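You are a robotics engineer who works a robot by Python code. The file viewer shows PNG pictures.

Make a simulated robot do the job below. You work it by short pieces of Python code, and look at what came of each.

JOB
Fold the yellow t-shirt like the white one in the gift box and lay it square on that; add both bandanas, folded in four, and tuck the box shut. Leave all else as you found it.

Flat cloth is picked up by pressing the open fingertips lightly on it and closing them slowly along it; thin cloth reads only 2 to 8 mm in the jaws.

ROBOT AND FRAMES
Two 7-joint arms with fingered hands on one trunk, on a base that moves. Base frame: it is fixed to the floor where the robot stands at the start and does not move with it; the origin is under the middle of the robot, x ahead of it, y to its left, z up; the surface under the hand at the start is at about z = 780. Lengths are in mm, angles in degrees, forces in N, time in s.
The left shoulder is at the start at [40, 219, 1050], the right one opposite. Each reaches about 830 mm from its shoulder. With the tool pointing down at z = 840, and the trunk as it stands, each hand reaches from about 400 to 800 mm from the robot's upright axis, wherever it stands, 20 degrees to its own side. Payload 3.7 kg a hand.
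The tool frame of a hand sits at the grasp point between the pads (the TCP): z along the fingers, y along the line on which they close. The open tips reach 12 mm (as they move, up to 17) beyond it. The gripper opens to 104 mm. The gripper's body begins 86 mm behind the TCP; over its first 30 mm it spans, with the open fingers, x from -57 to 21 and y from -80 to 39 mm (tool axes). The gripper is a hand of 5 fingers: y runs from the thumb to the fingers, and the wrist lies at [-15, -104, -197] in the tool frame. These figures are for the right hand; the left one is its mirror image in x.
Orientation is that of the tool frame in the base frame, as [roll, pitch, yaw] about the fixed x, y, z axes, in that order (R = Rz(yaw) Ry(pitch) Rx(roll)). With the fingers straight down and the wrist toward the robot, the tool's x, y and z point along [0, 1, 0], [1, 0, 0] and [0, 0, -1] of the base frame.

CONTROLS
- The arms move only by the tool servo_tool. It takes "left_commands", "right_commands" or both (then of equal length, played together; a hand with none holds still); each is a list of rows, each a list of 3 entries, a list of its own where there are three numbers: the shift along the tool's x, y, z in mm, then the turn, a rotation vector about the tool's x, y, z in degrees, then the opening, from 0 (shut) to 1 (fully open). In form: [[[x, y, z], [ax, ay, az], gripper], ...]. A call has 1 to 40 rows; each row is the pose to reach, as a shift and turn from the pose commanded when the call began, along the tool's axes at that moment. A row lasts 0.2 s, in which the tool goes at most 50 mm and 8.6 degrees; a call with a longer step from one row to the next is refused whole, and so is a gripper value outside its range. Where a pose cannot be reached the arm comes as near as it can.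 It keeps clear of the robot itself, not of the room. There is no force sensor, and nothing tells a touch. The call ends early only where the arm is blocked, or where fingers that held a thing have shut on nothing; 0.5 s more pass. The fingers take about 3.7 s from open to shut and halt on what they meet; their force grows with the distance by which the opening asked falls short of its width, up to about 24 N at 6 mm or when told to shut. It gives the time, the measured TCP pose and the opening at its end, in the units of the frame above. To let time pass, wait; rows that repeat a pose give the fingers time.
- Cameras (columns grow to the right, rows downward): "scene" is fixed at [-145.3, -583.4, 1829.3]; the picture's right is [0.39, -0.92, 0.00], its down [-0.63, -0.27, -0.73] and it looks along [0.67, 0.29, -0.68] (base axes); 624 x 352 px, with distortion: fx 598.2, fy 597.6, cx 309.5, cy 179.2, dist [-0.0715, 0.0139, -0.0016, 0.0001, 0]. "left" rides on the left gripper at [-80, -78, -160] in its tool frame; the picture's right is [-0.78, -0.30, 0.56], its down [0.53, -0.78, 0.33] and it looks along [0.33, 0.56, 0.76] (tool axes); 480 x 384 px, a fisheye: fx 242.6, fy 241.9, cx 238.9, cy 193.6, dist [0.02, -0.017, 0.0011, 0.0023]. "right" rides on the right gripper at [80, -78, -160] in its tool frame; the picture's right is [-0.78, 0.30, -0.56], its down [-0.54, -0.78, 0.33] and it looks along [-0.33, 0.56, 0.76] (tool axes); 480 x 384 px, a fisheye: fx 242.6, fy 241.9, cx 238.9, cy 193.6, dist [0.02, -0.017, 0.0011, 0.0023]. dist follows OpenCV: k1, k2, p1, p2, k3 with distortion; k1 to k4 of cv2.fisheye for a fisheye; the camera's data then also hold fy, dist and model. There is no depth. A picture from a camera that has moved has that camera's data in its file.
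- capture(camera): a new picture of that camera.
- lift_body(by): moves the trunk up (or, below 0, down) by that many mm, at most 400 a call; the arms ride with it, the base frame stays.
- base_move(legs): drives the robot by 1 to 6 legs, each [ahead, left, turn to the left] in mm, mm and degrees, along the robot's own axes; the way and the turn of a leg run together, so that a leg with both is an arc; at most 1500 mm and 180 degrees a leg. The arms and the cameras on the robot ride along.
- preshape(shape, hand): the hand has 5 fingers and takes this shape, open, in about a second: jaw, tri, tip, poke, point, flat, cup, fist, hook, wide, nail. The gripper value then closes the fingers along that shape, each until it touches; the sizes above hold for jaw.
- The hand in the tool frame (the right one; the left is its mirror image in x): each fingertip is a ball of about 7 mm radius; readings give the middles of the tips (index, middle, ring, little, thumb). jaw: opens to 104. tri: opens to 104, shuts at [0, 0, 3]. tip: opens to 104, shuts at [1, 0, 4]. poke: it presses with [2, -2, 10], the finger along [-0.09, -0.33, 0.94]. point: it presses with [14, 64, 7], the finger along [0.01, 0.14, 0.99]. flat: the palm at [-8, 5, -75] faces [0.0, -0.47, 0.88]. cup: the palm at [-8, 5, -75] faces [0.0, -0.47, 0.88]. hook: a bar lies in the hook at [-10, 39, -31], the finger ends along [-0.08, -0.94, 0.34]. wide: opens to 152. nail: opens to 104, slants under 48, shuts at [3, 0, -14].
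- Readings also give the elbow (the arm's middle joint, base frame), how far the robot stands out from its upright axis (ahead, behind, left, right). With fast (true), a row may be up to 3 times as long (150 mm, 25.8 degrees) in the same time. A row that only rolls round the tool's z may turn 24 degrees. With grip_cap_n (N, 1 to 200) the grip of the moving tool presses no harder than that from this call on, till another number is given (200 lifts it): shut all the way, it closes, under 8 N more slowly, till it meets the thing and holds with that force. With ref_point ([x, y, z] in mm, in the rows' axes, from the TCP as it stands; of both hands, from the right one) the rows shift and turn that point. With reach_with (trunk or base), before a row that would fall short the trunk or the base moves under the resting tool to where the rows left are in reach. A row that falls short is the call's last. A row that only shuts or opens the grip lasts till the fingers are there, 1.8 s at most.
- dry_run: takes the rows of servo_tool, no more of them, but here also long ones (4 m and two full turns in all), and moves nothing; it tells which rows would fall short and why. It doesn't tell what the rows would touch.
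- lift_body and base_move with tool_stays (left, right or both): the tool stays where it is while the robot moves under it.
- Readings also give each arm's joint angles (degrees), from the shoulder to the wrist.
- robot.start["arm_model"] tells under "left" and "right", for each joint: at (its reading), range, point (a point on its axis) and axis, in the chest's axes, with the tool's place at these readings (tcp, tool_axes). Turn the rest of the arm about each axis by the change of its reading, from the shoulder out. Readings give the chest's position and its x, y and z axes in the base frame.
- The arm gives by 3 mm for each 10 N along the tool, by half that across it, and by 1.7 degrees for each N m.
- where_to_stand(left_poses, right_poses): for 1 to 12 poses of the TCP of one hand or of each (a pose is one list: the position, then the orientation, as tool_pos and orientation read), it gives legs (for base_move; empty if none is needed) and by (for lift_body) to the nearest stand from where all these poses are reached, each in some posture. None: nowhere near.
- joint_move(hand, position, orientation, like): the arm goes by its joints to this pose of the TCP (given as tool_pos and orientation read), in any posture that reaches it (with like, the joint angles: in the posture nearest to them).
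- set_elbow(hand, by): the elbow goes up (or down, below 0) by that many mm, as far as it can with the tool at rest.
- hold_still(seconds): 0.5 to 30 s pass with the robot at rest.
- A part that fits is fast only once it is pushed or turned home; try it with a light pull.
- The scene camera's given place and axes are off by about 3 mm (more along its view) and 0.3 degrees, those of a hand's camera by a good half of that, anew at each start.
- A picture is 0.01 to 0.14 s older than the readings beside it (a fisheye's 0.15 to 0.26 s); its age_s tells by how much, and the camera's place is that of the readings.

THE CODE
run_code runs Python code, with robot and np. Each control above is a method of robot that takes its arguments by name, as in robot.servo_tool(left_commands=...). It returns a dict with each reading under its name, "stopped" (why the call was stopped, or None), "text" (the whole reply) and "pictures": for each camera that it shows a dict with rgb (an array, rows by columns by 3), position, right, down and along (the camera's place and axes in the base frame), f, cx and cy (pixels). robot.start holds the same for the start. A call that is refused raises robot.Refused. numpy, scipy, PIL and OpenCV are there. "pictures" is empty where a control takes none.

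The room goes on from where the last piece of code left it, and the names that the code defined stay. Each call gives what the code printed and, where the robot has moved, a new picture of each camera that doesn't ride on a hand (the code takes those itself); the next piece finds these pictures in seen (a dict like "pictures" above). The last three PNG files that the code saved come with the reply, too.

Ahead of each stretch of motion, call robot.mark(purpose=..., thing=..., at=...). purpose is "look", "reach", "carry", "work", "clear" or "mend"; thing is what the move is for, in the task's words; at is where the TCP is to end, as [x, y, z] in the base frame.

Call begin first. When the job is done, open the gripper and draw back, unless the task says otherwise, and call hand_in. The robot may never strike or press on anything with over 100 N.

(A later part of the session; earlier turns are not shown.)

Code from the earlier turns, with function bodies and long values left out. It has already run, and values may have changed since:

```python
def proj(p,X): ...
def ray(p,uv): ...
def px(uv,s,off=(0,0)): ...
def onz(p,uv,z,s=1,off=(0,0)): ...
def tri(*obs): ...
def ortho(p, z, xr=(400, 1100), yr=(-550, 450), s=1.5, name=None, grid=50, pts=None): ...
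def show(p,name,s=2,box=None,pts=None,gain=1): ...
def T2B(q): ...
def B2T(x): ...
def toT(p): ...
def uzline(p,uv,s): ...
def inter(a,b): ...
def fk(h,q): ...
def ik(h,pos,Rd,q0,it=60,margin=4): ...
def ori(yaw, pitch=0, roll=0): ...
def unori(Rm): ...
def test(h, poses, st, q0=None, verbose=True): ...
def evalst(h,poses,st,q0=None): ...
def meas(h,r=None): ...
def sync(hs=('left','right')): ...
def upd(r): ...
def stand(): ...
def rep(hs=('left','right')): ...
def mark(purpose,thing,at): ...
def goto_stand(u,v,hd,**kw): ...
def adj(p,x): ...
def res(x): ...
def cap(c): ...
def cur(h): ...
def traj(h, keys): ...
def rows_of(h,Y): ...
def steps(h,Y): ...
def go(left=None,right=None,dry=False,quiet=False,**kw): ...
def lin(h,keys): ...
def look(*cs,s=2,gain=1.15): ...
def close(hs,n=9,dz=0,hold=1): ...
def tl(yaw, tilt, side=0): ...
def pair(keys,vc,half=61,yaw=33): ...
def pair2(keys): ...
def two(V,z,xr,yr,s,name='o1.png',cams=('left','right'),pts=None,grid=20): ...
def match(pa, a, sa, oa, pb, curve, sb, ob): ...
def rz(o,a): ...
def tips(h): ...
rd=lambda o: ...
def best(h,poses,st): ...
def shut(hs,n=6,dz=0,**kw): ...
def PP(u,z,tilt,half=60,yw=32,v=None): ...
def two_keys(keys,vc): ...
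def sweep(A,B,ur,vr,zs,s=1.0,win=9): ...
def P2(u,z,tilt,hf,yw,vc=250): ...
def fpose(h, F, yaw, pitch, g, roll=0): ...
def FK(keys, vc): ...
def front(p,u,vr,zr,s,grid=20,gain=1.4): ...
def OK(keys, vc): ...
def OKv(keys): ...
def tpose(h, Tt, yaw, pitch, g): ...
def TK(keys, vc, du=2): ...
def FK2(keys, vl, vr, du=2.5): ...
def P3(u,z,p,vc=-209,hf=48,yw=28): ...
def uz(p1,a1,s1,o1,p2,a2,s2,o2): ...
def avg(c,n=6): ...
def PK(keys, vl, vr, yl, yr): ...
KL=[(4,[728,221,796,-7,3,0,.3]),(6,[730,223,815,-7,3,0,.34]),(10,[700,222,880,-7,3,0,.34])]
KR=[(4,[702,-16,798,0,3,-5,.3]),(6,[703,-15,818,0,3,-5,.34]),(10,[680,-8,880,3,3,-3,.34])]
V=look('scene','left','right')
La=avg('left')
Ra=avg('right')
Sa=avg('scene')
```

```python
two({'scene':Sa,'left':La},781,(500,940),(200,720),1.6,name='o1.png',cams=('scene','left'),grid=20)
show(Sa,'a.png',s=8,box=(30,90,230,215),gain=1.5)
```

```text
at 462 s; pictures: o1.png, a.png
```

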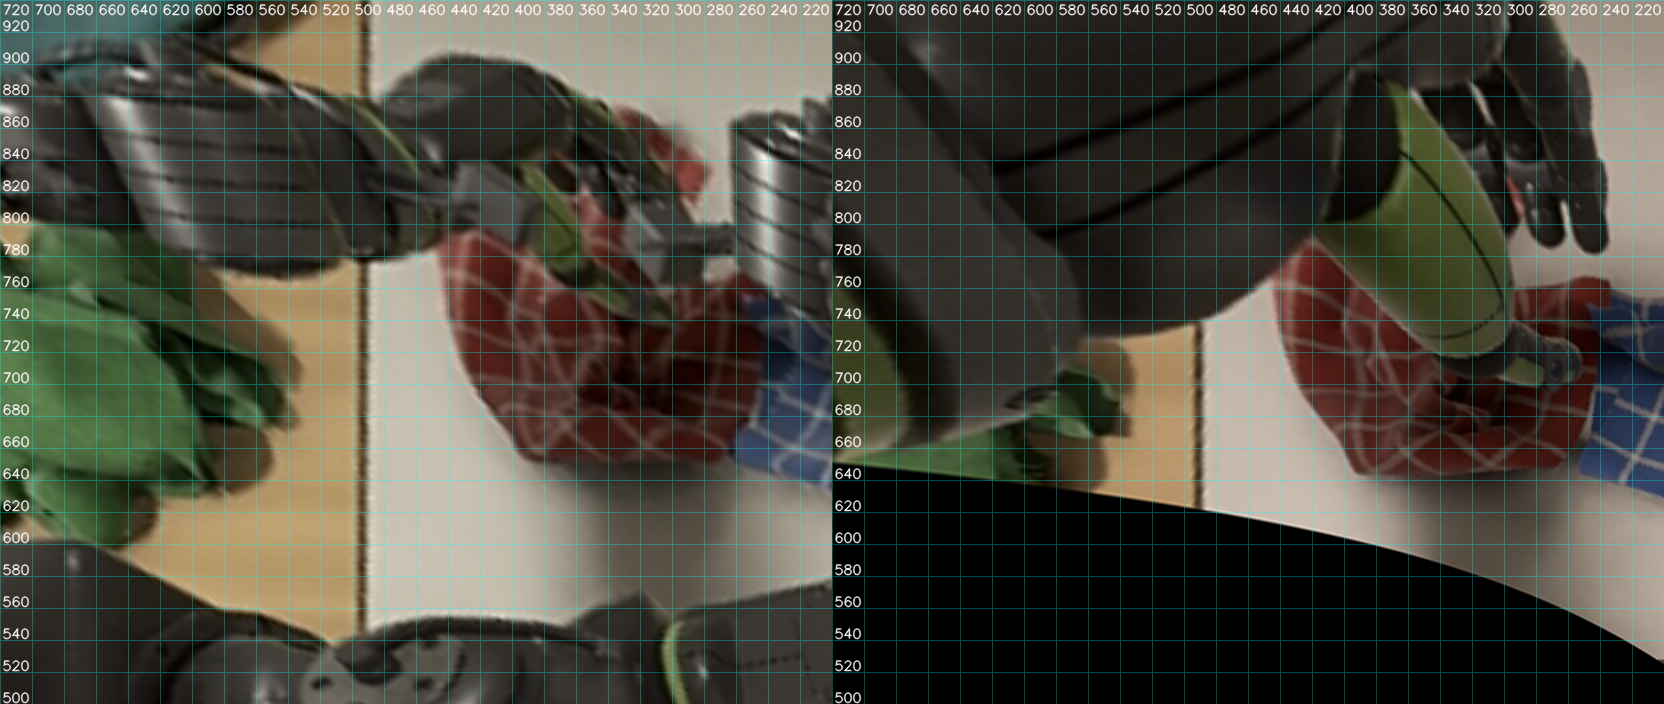

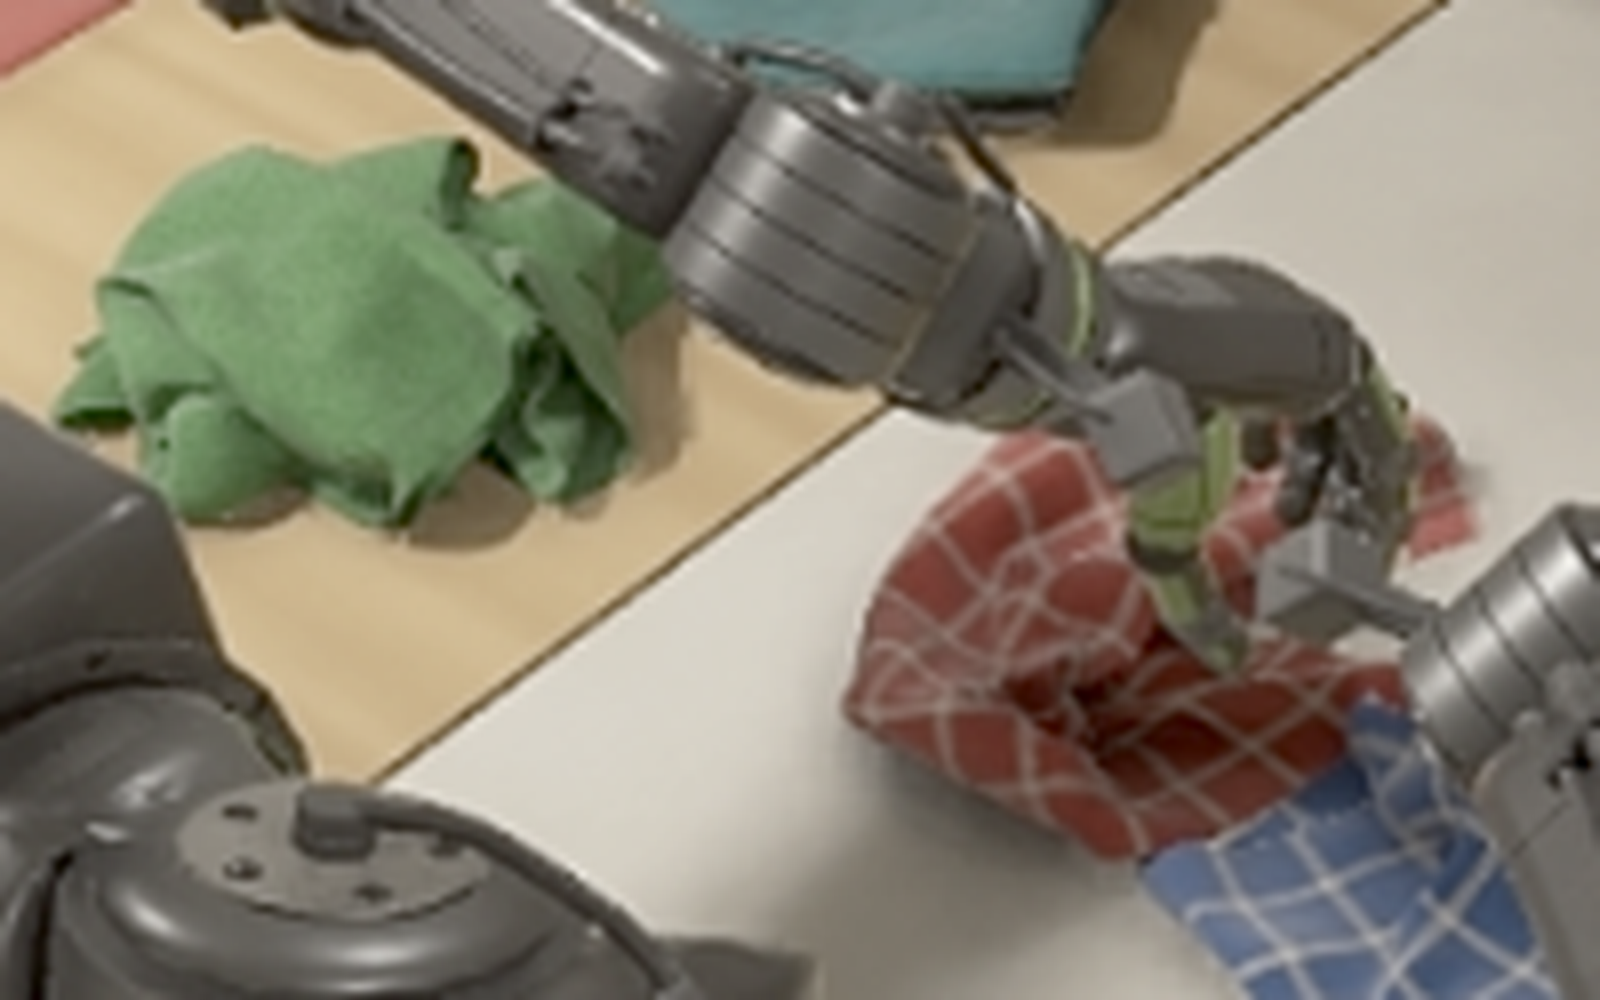

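```python
mark('reach','blue bandana',[672,107,815])
KR=[(4,[678,30,880,25,3,-2,.38]),(9,[674,85,858,62,3,0,.4]),(13,[672,106,822,85,3,0,.4])]
KL=[(13,[790,385,885,-20,3,0,.34])]
r=go(left=KL,right=KR,dry=True)
```

```text
{'left': (np.float64(19.5), np.float64(1.4)), 'right': (np.float64(13.3), np.float64(7.9))}
every row is in reach
left fingertips at the last pose, as now bent (base frame): [[865.0, 217.0, 882.0], [873.0, 232.0, 882.0], [882.0, 246.0, 886.0], [890.0, 259.0, 898.0], [824.0, 248.0, 880.0]]
right fingertips at the last pose, as now bent (base frame): [[681.0, 7.0, 819.0], [697.0, 2.0, 819.0], [714.0, -2.0, 823.0], [727.0, -5.0, 835.0], [673.0, -44.0, 817.0]]
at 462 s; pictures: scene
```

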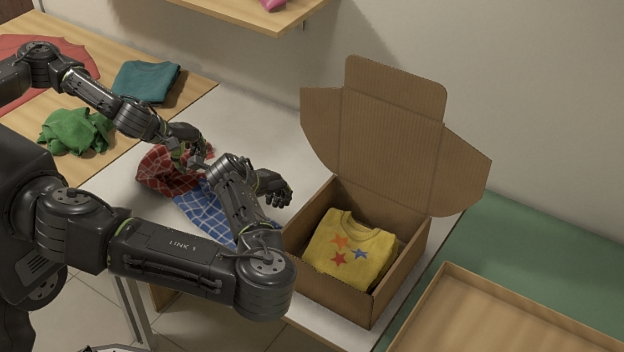

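```python
KL=[(13,[745,375,885,-45,3,0,.34])]
go(left=KL,right=KR)
V=look('scene','left','right')
print(tips('right'))
two(V,787,(560,800),(-60,300),2.3,name='o1.png',grid=20,pts=[tuple(t[:2]) for t in tips('right')])
```

```text
t 464.7 stopped None stand [ 236.6  271.4    0.  1149.2]
  left [744.  376.  884.2] [-45.1   3.   -0. ] w 33.3 | meas-cmd [-1.   1.  -0.8] q [  90   45 -104  105   71  -39   24] elb [ 511.  704. 1145.]
  right [671.8 105.9 822.5] [84.8  3.1  0.2] w 40.3 | meas-cmd [-0.2 -0.1  0.5] q [ 66  55 -83  99 107 -52 -55] elb [ 455. -196. 1073.]
  wall 3s
[[667.85976238 133.84510596 819.8048543 ]
 [685.2604527  133.05821944 819.88723282]
 [701.67851401 131.27916467 823.21923321]
 [717.48580017 131.24568206 836.15903937]
 [669.14309851  78.47323083 818.80560778]]
at 465 s; pictures: scene, left.png, right.png, o1.png
```

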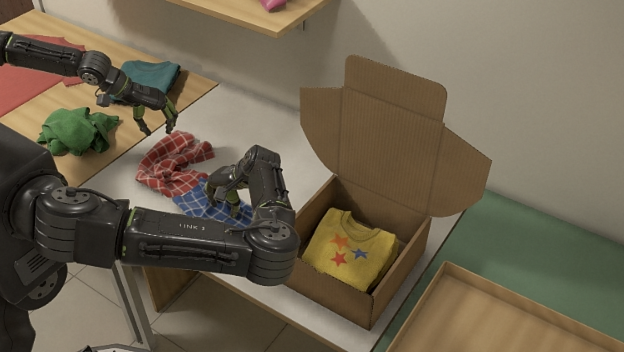

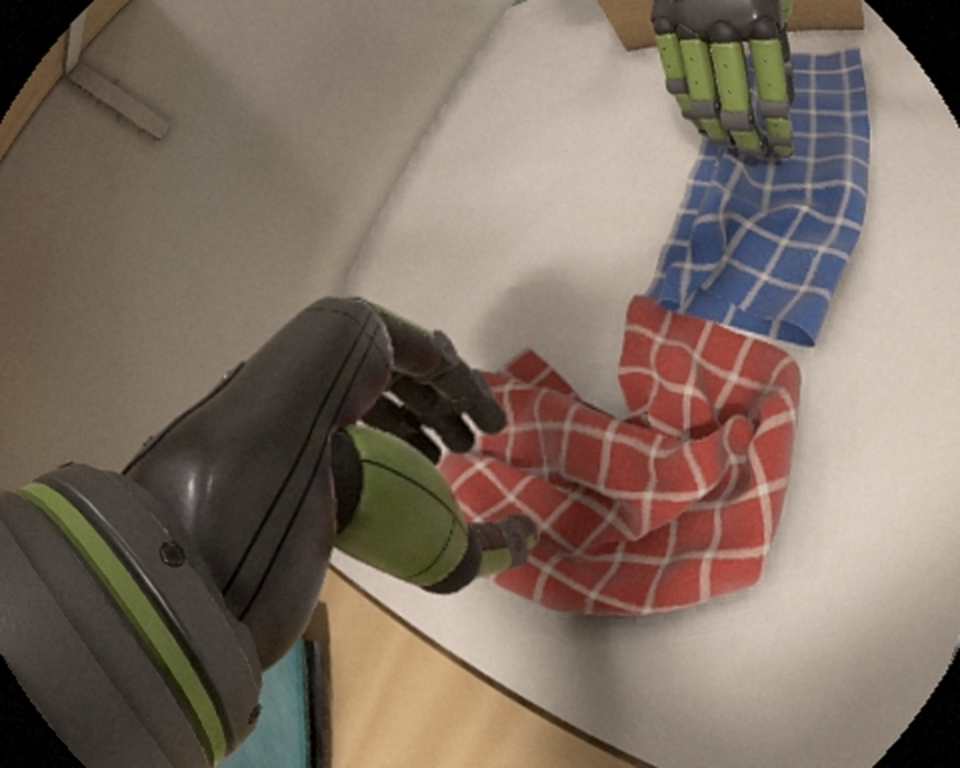

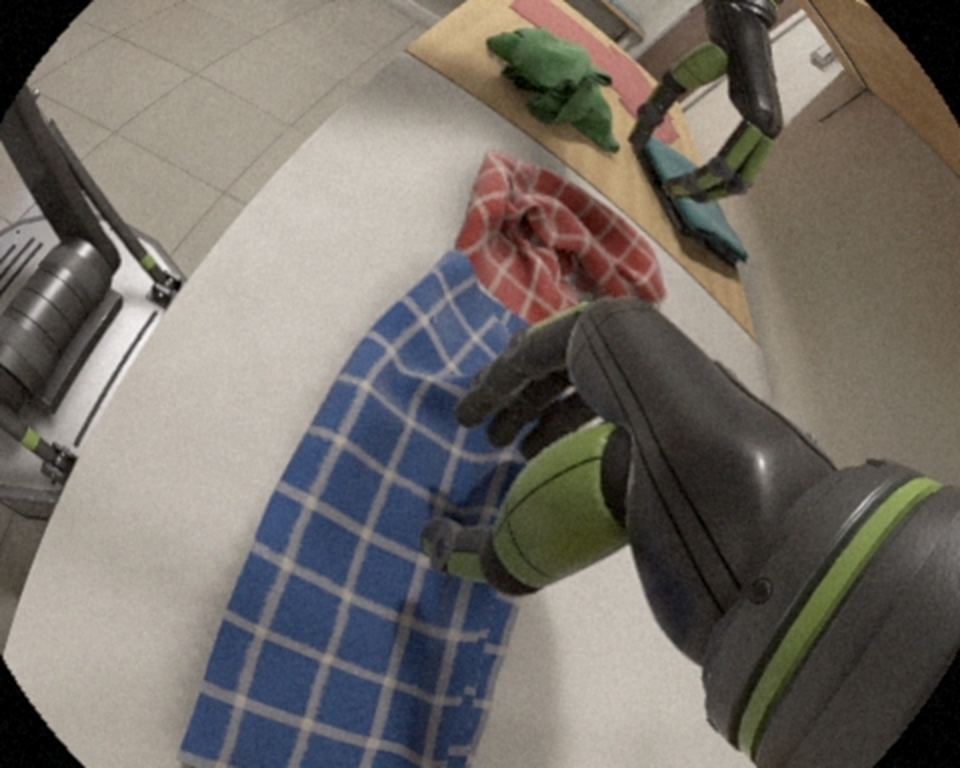

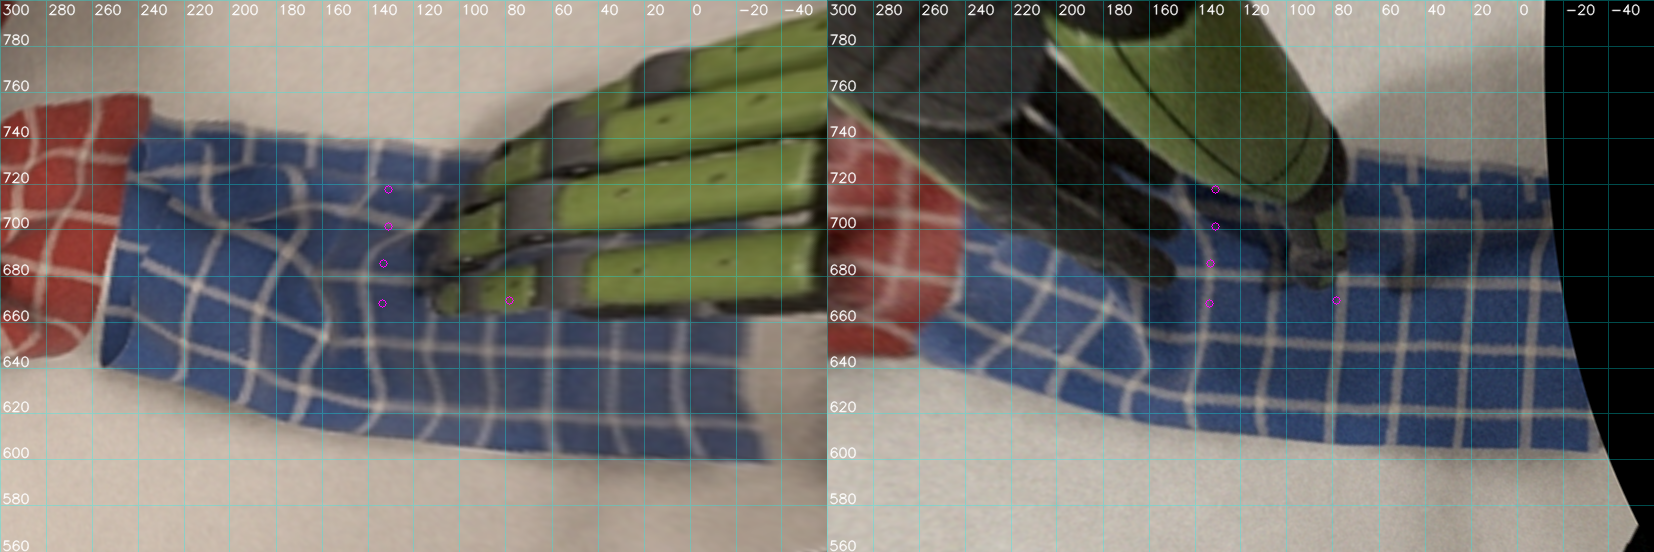

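```python
go(right=[(2,[672,108,803,85,3,0,.4]),(5,[672,108,789,85,3,0,.4])])
shut(['right'],8,grip_cap_n=12)
mark('work','blue bandana',[674,125,850])
go(right=[(4,[674,125,850,85,3,0,0])])
V=look('scene','left','right')
```

```text
t 466.0 stopped None stand [ 236.6  271.4    0.  1148.8]
  right [672.7 107.6 793. ] [85.2  2.6 -0.2] w 40.9 | meas-cmd [ 0.7 -0.4  4. ] q [ 65  54 -86  96 107 -49 -57] elb [ 460. -189. 1064.]
  wall 3s
t 468.8 stopped None stand [ 236.6  271.4    0.  1148.8]
  right [672.5 107.8 790.2] [85.2  2.9 -0.1] w 12.5 | meas-cmd [ 0.5 -0.2  1.2] q [ 64  54 -86  96 107 -49 -58] elb [ 459. -189. 1063.]
  wall 9s
right [[6.4, 10.9, 3.2], [-10.3, 11.6, 2.9], [-28.4, 9.8, 1.5], [-43.3, 10.9, -11.5], [1.7, -4.9, 0.1]]
t 470.1 stopped None stand [ 236.6  271.4    0.  1148.8]
  right [674.6 124.4 850. ] [85.2  2.7 -0.2] w 8.2 | meas-cmd [ 0.6 -0.6  0. ] q [ 70  54 -83 101 106 -53 -49] elb [ 467. -190. 1083.]
  wall 5s
at 470 s; pictures: scene, scene_z.png, left.png, right.png
```

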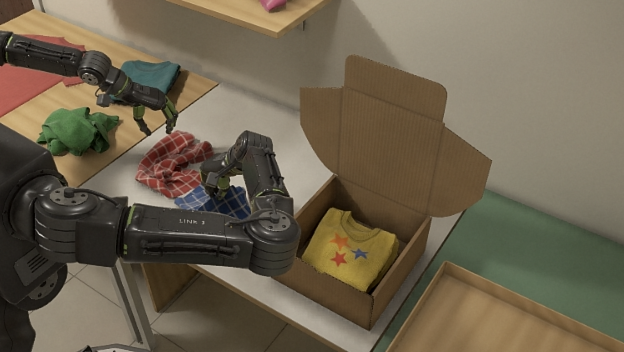

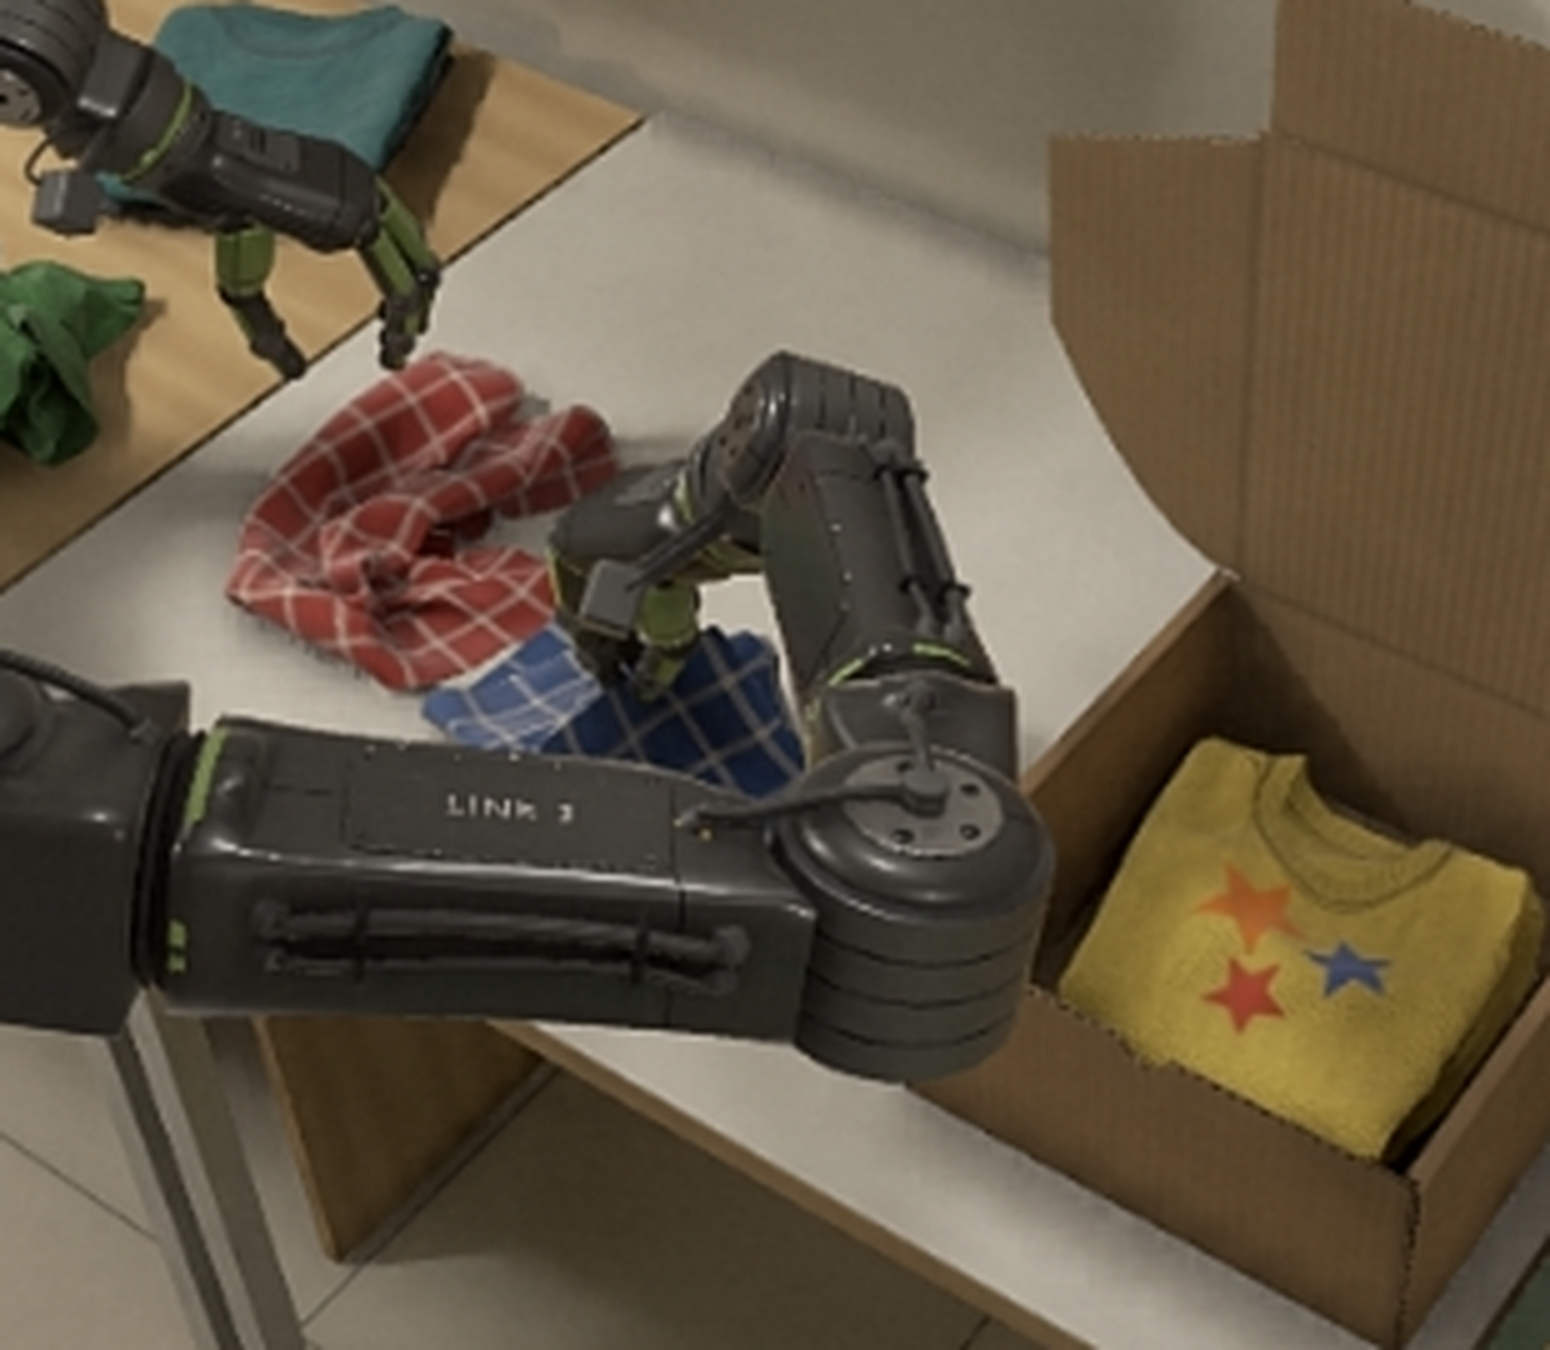

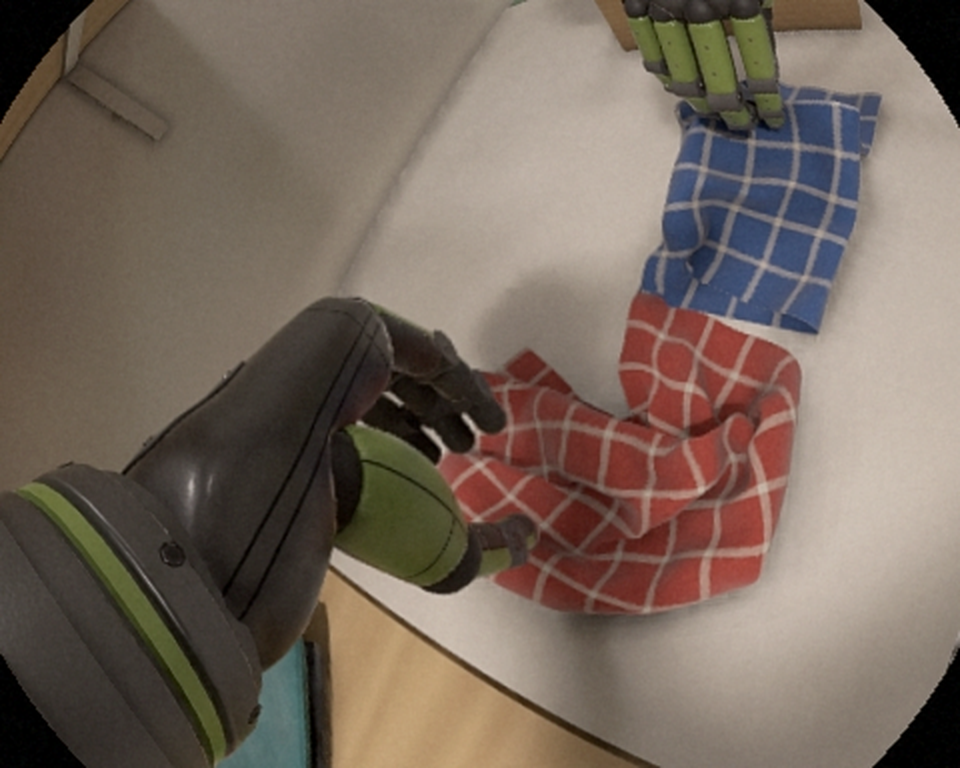

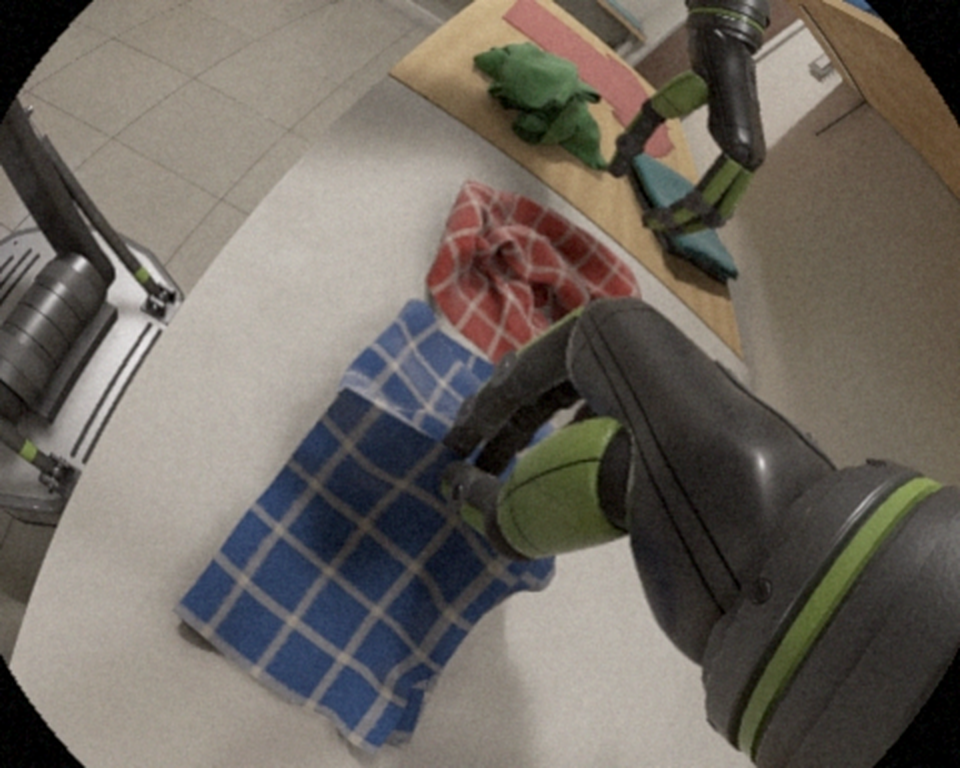

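```python
mark('work','blue bandana',[682,205,930])
go(right=[(3,[678,165,898,85,3,0,0]),(6,[682,205,930,85,3,0,0])])
V=look('scene','left','right')
```

```text
t 472.2 stopped None stand [ 236.6  271.4    0.  1149.7]
  right [682.  204.2 929.6] [85.2  2.8 -0.1] w 8.2 | meas-cmd [ 0.  -0.8 -0.4] q [ 80  44 -82 103 103 -57 -32] elb [ 515. -151. 1113.]
  wall 8s
at 473 s; pictures: scene, scene_z.png, left.png, right.png
```

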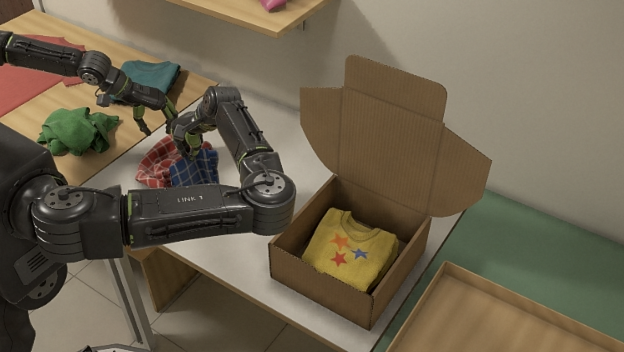

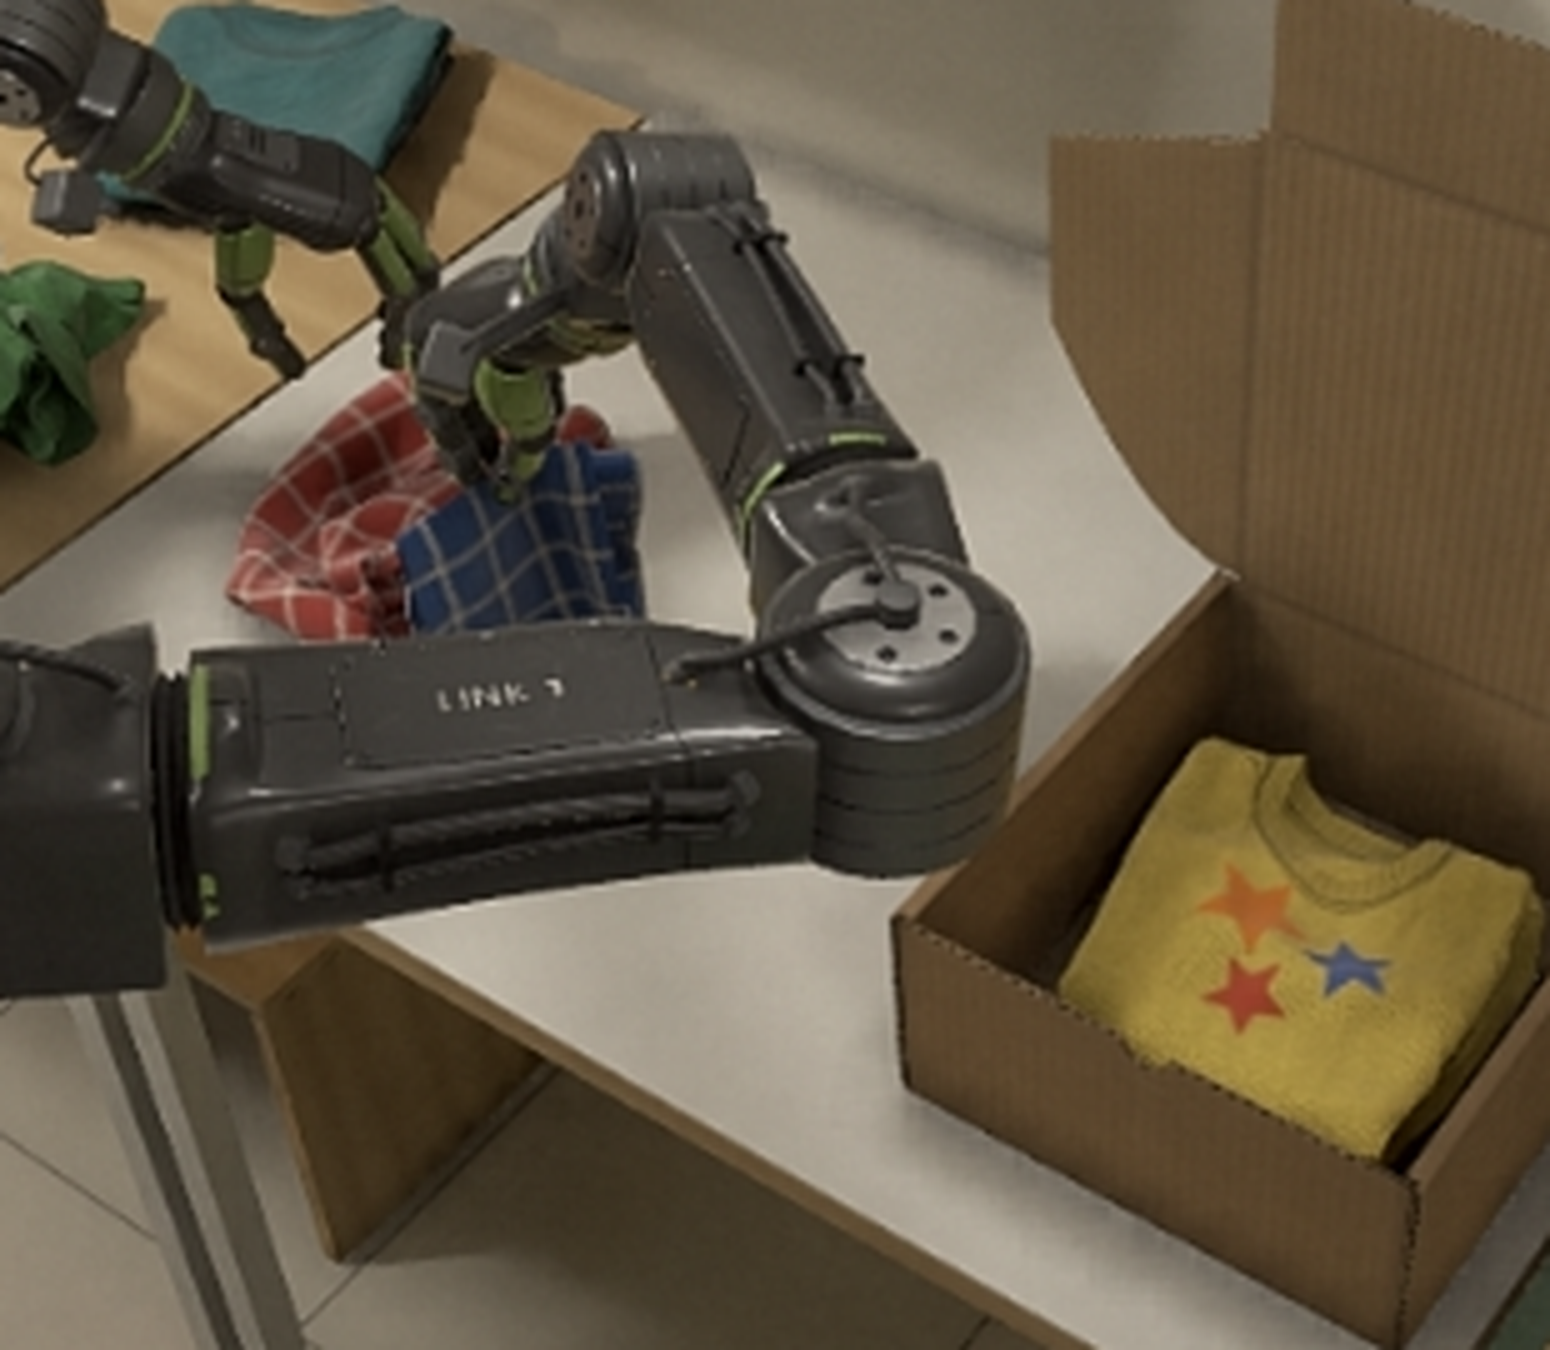

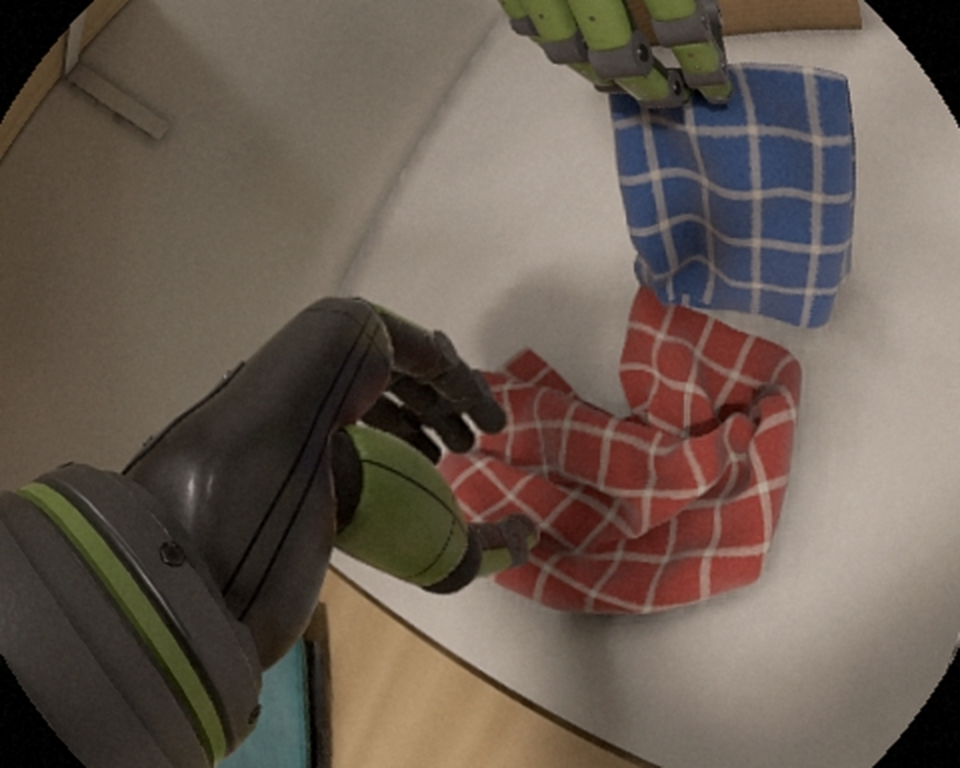

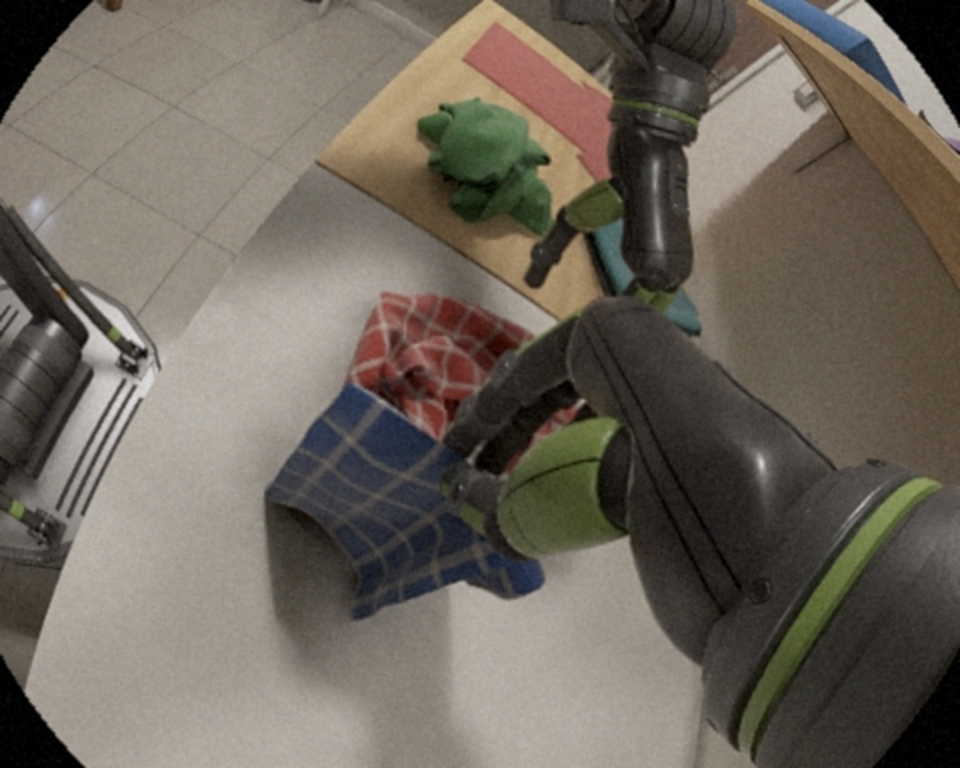

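```python
La=avg('left'); Ra=avg('right'); Sa=avg('scene')
show(La,'a.png',s=9,box=(295,20,440,175),gain=1.7)
show(Ra,'b.png',s=9,box=(120,180,280,320),gain=1.7)
print(tri((La,(851,272),2),(Ra,(267,495),2)))
print(tri((La,(845,75),2),(Ra,(350,385),2)))
```

```text
(array([625. , 201.8, 782.9]), [2.9, 2.9])
(array([622.9, 216.5, 928.1]), [0.7, 0.7])
at 473 s; pictures: a.png, b.png
```

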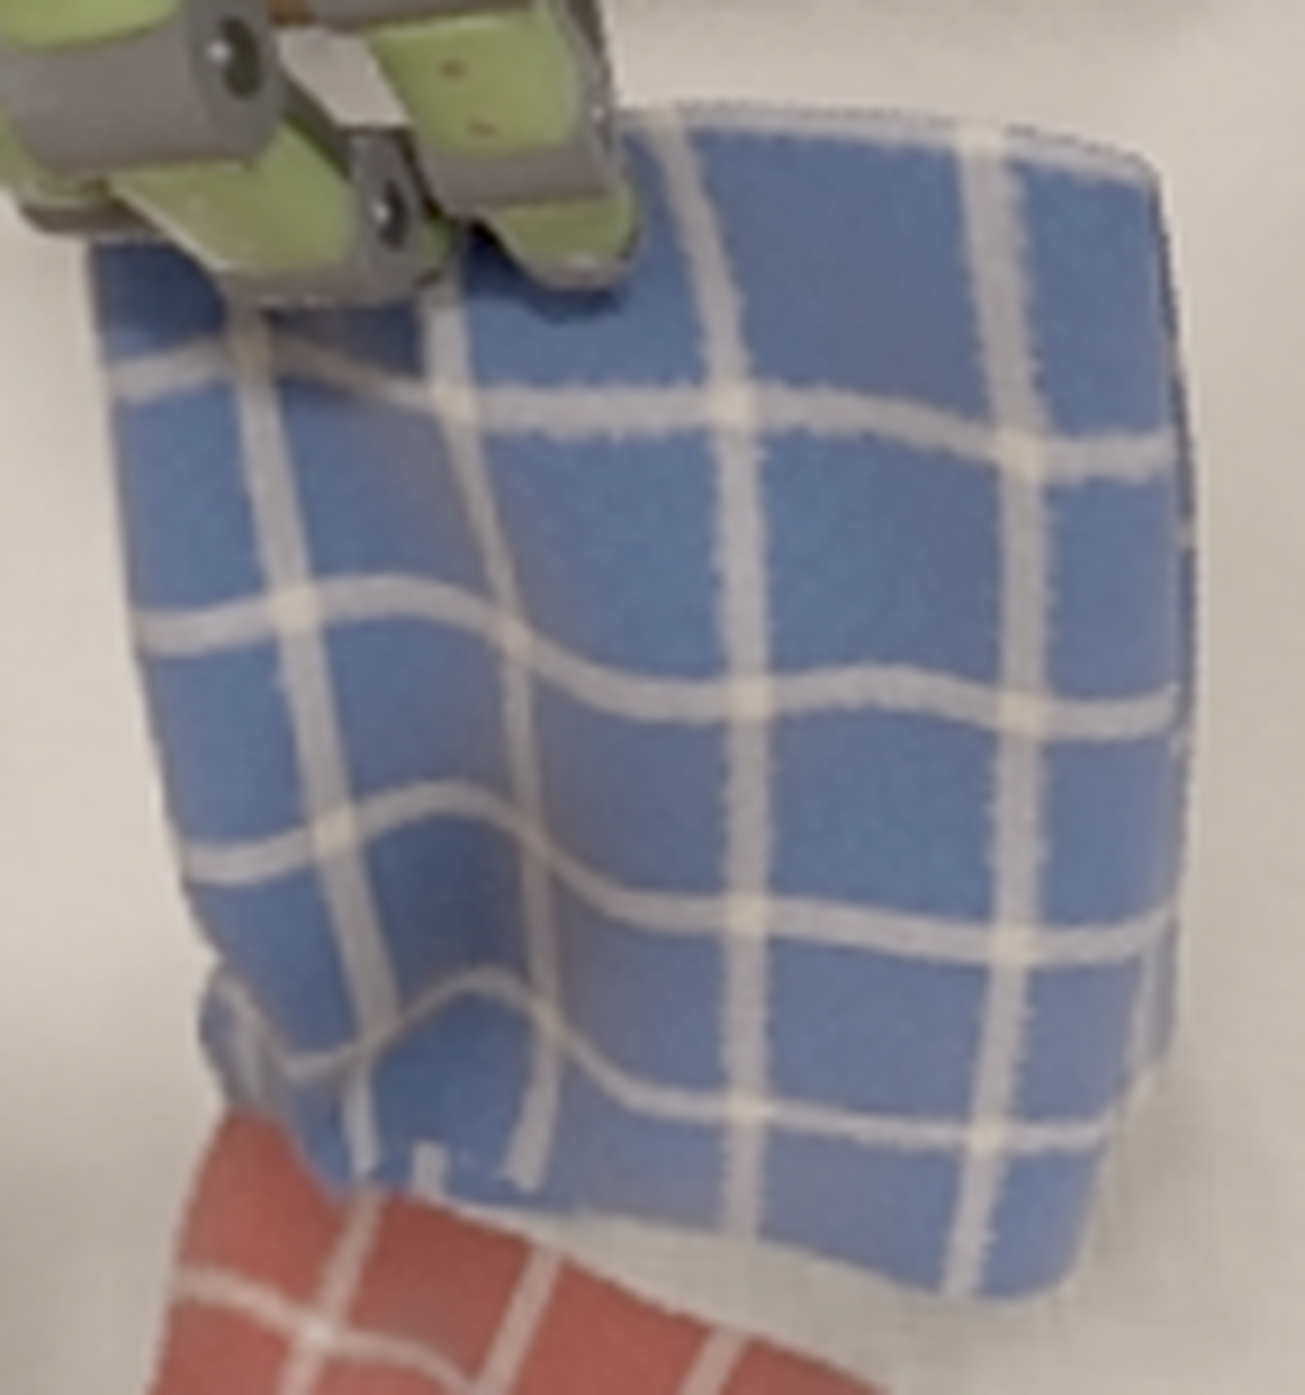

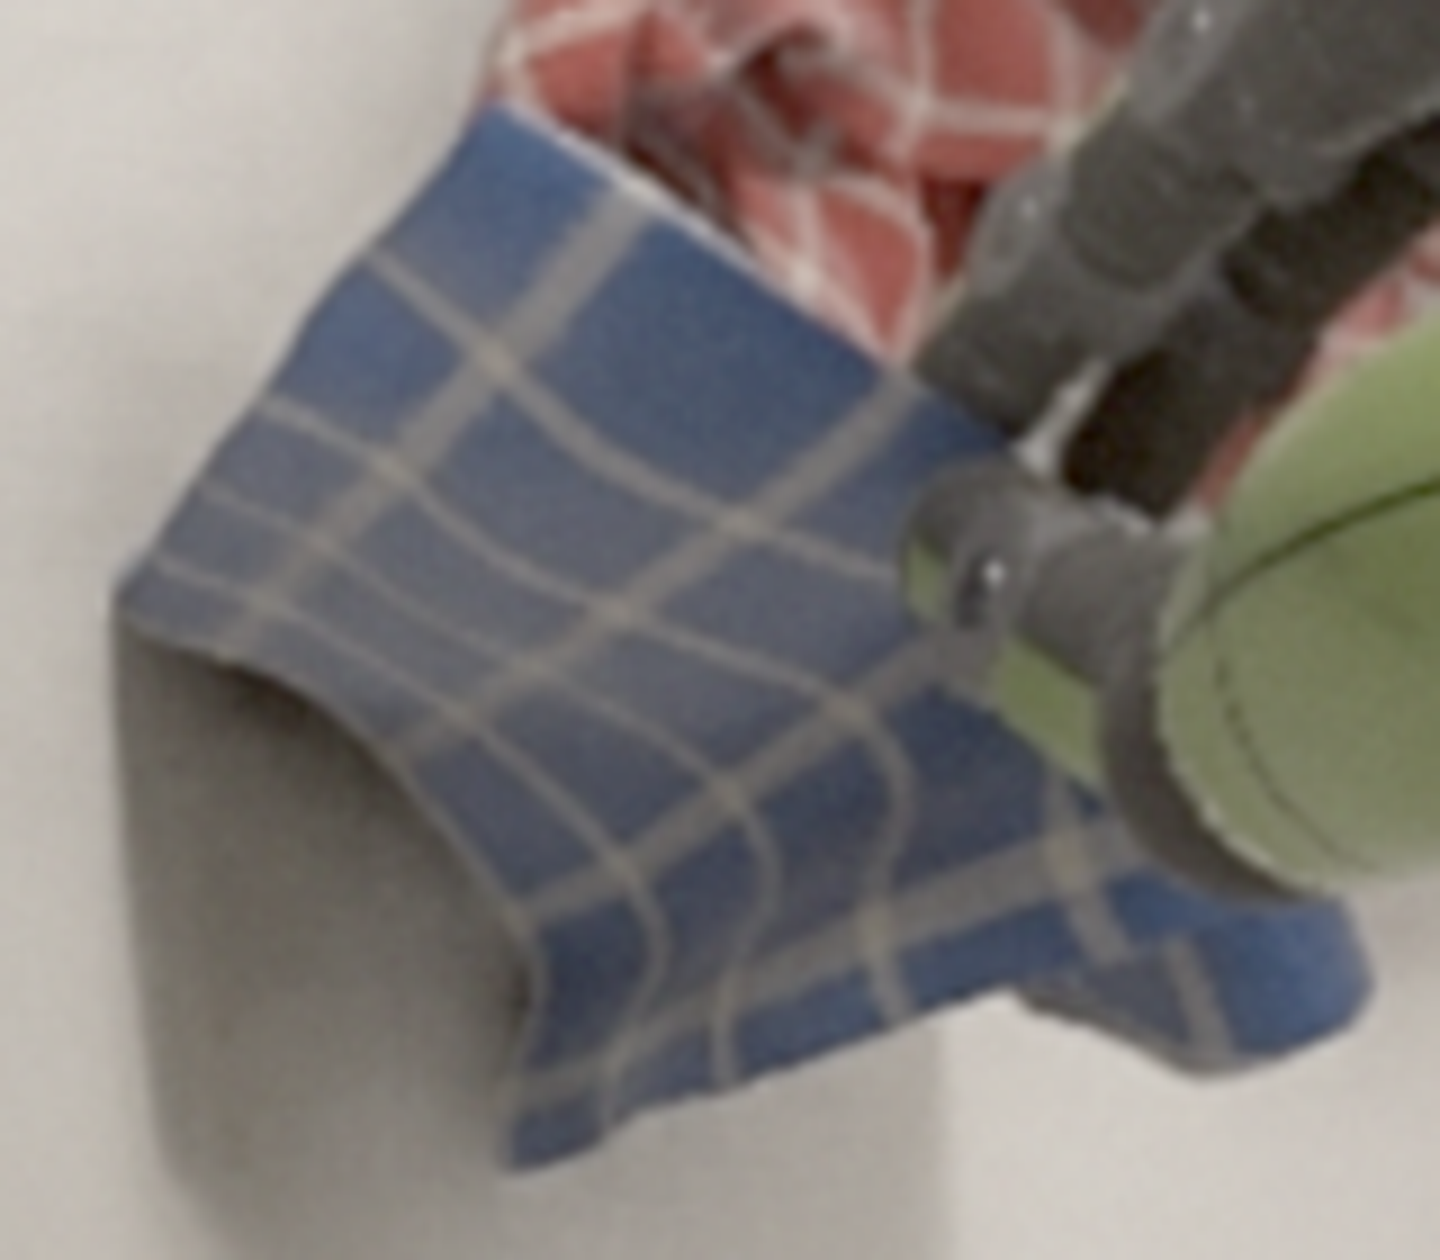

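```python
mark('work','blue bandana',[655,50,802])
go(right=[(3,[681,168,924,85,3,0,0]),(6,[676,125,896,85,3,0,0]),(9,[668,86,852,85,5,0,0]),(12,[659,60,815,85,7,0,0]),(14,[656,50,803,85,8,0,0])])
V=look('scene','left','right')
two(V,790,(540,800),(-20,340),2.3,name='o1.png',grid=20)
```

```text
t 476.8 stopped None stand [ 236.6  271.4    0.  1148.9]
  right [656.1  49.1 803.1] [85.   8.   0.1] w 8.2 | meas-cmd [ 0.1 -0.9  0.1] q [ 60  63 -82  96 120 -51 -73] elb [ 415. -221. 1074.]
  wall 17s
at 477 s; pictures: scene, left.png, right.png, o1.png
```

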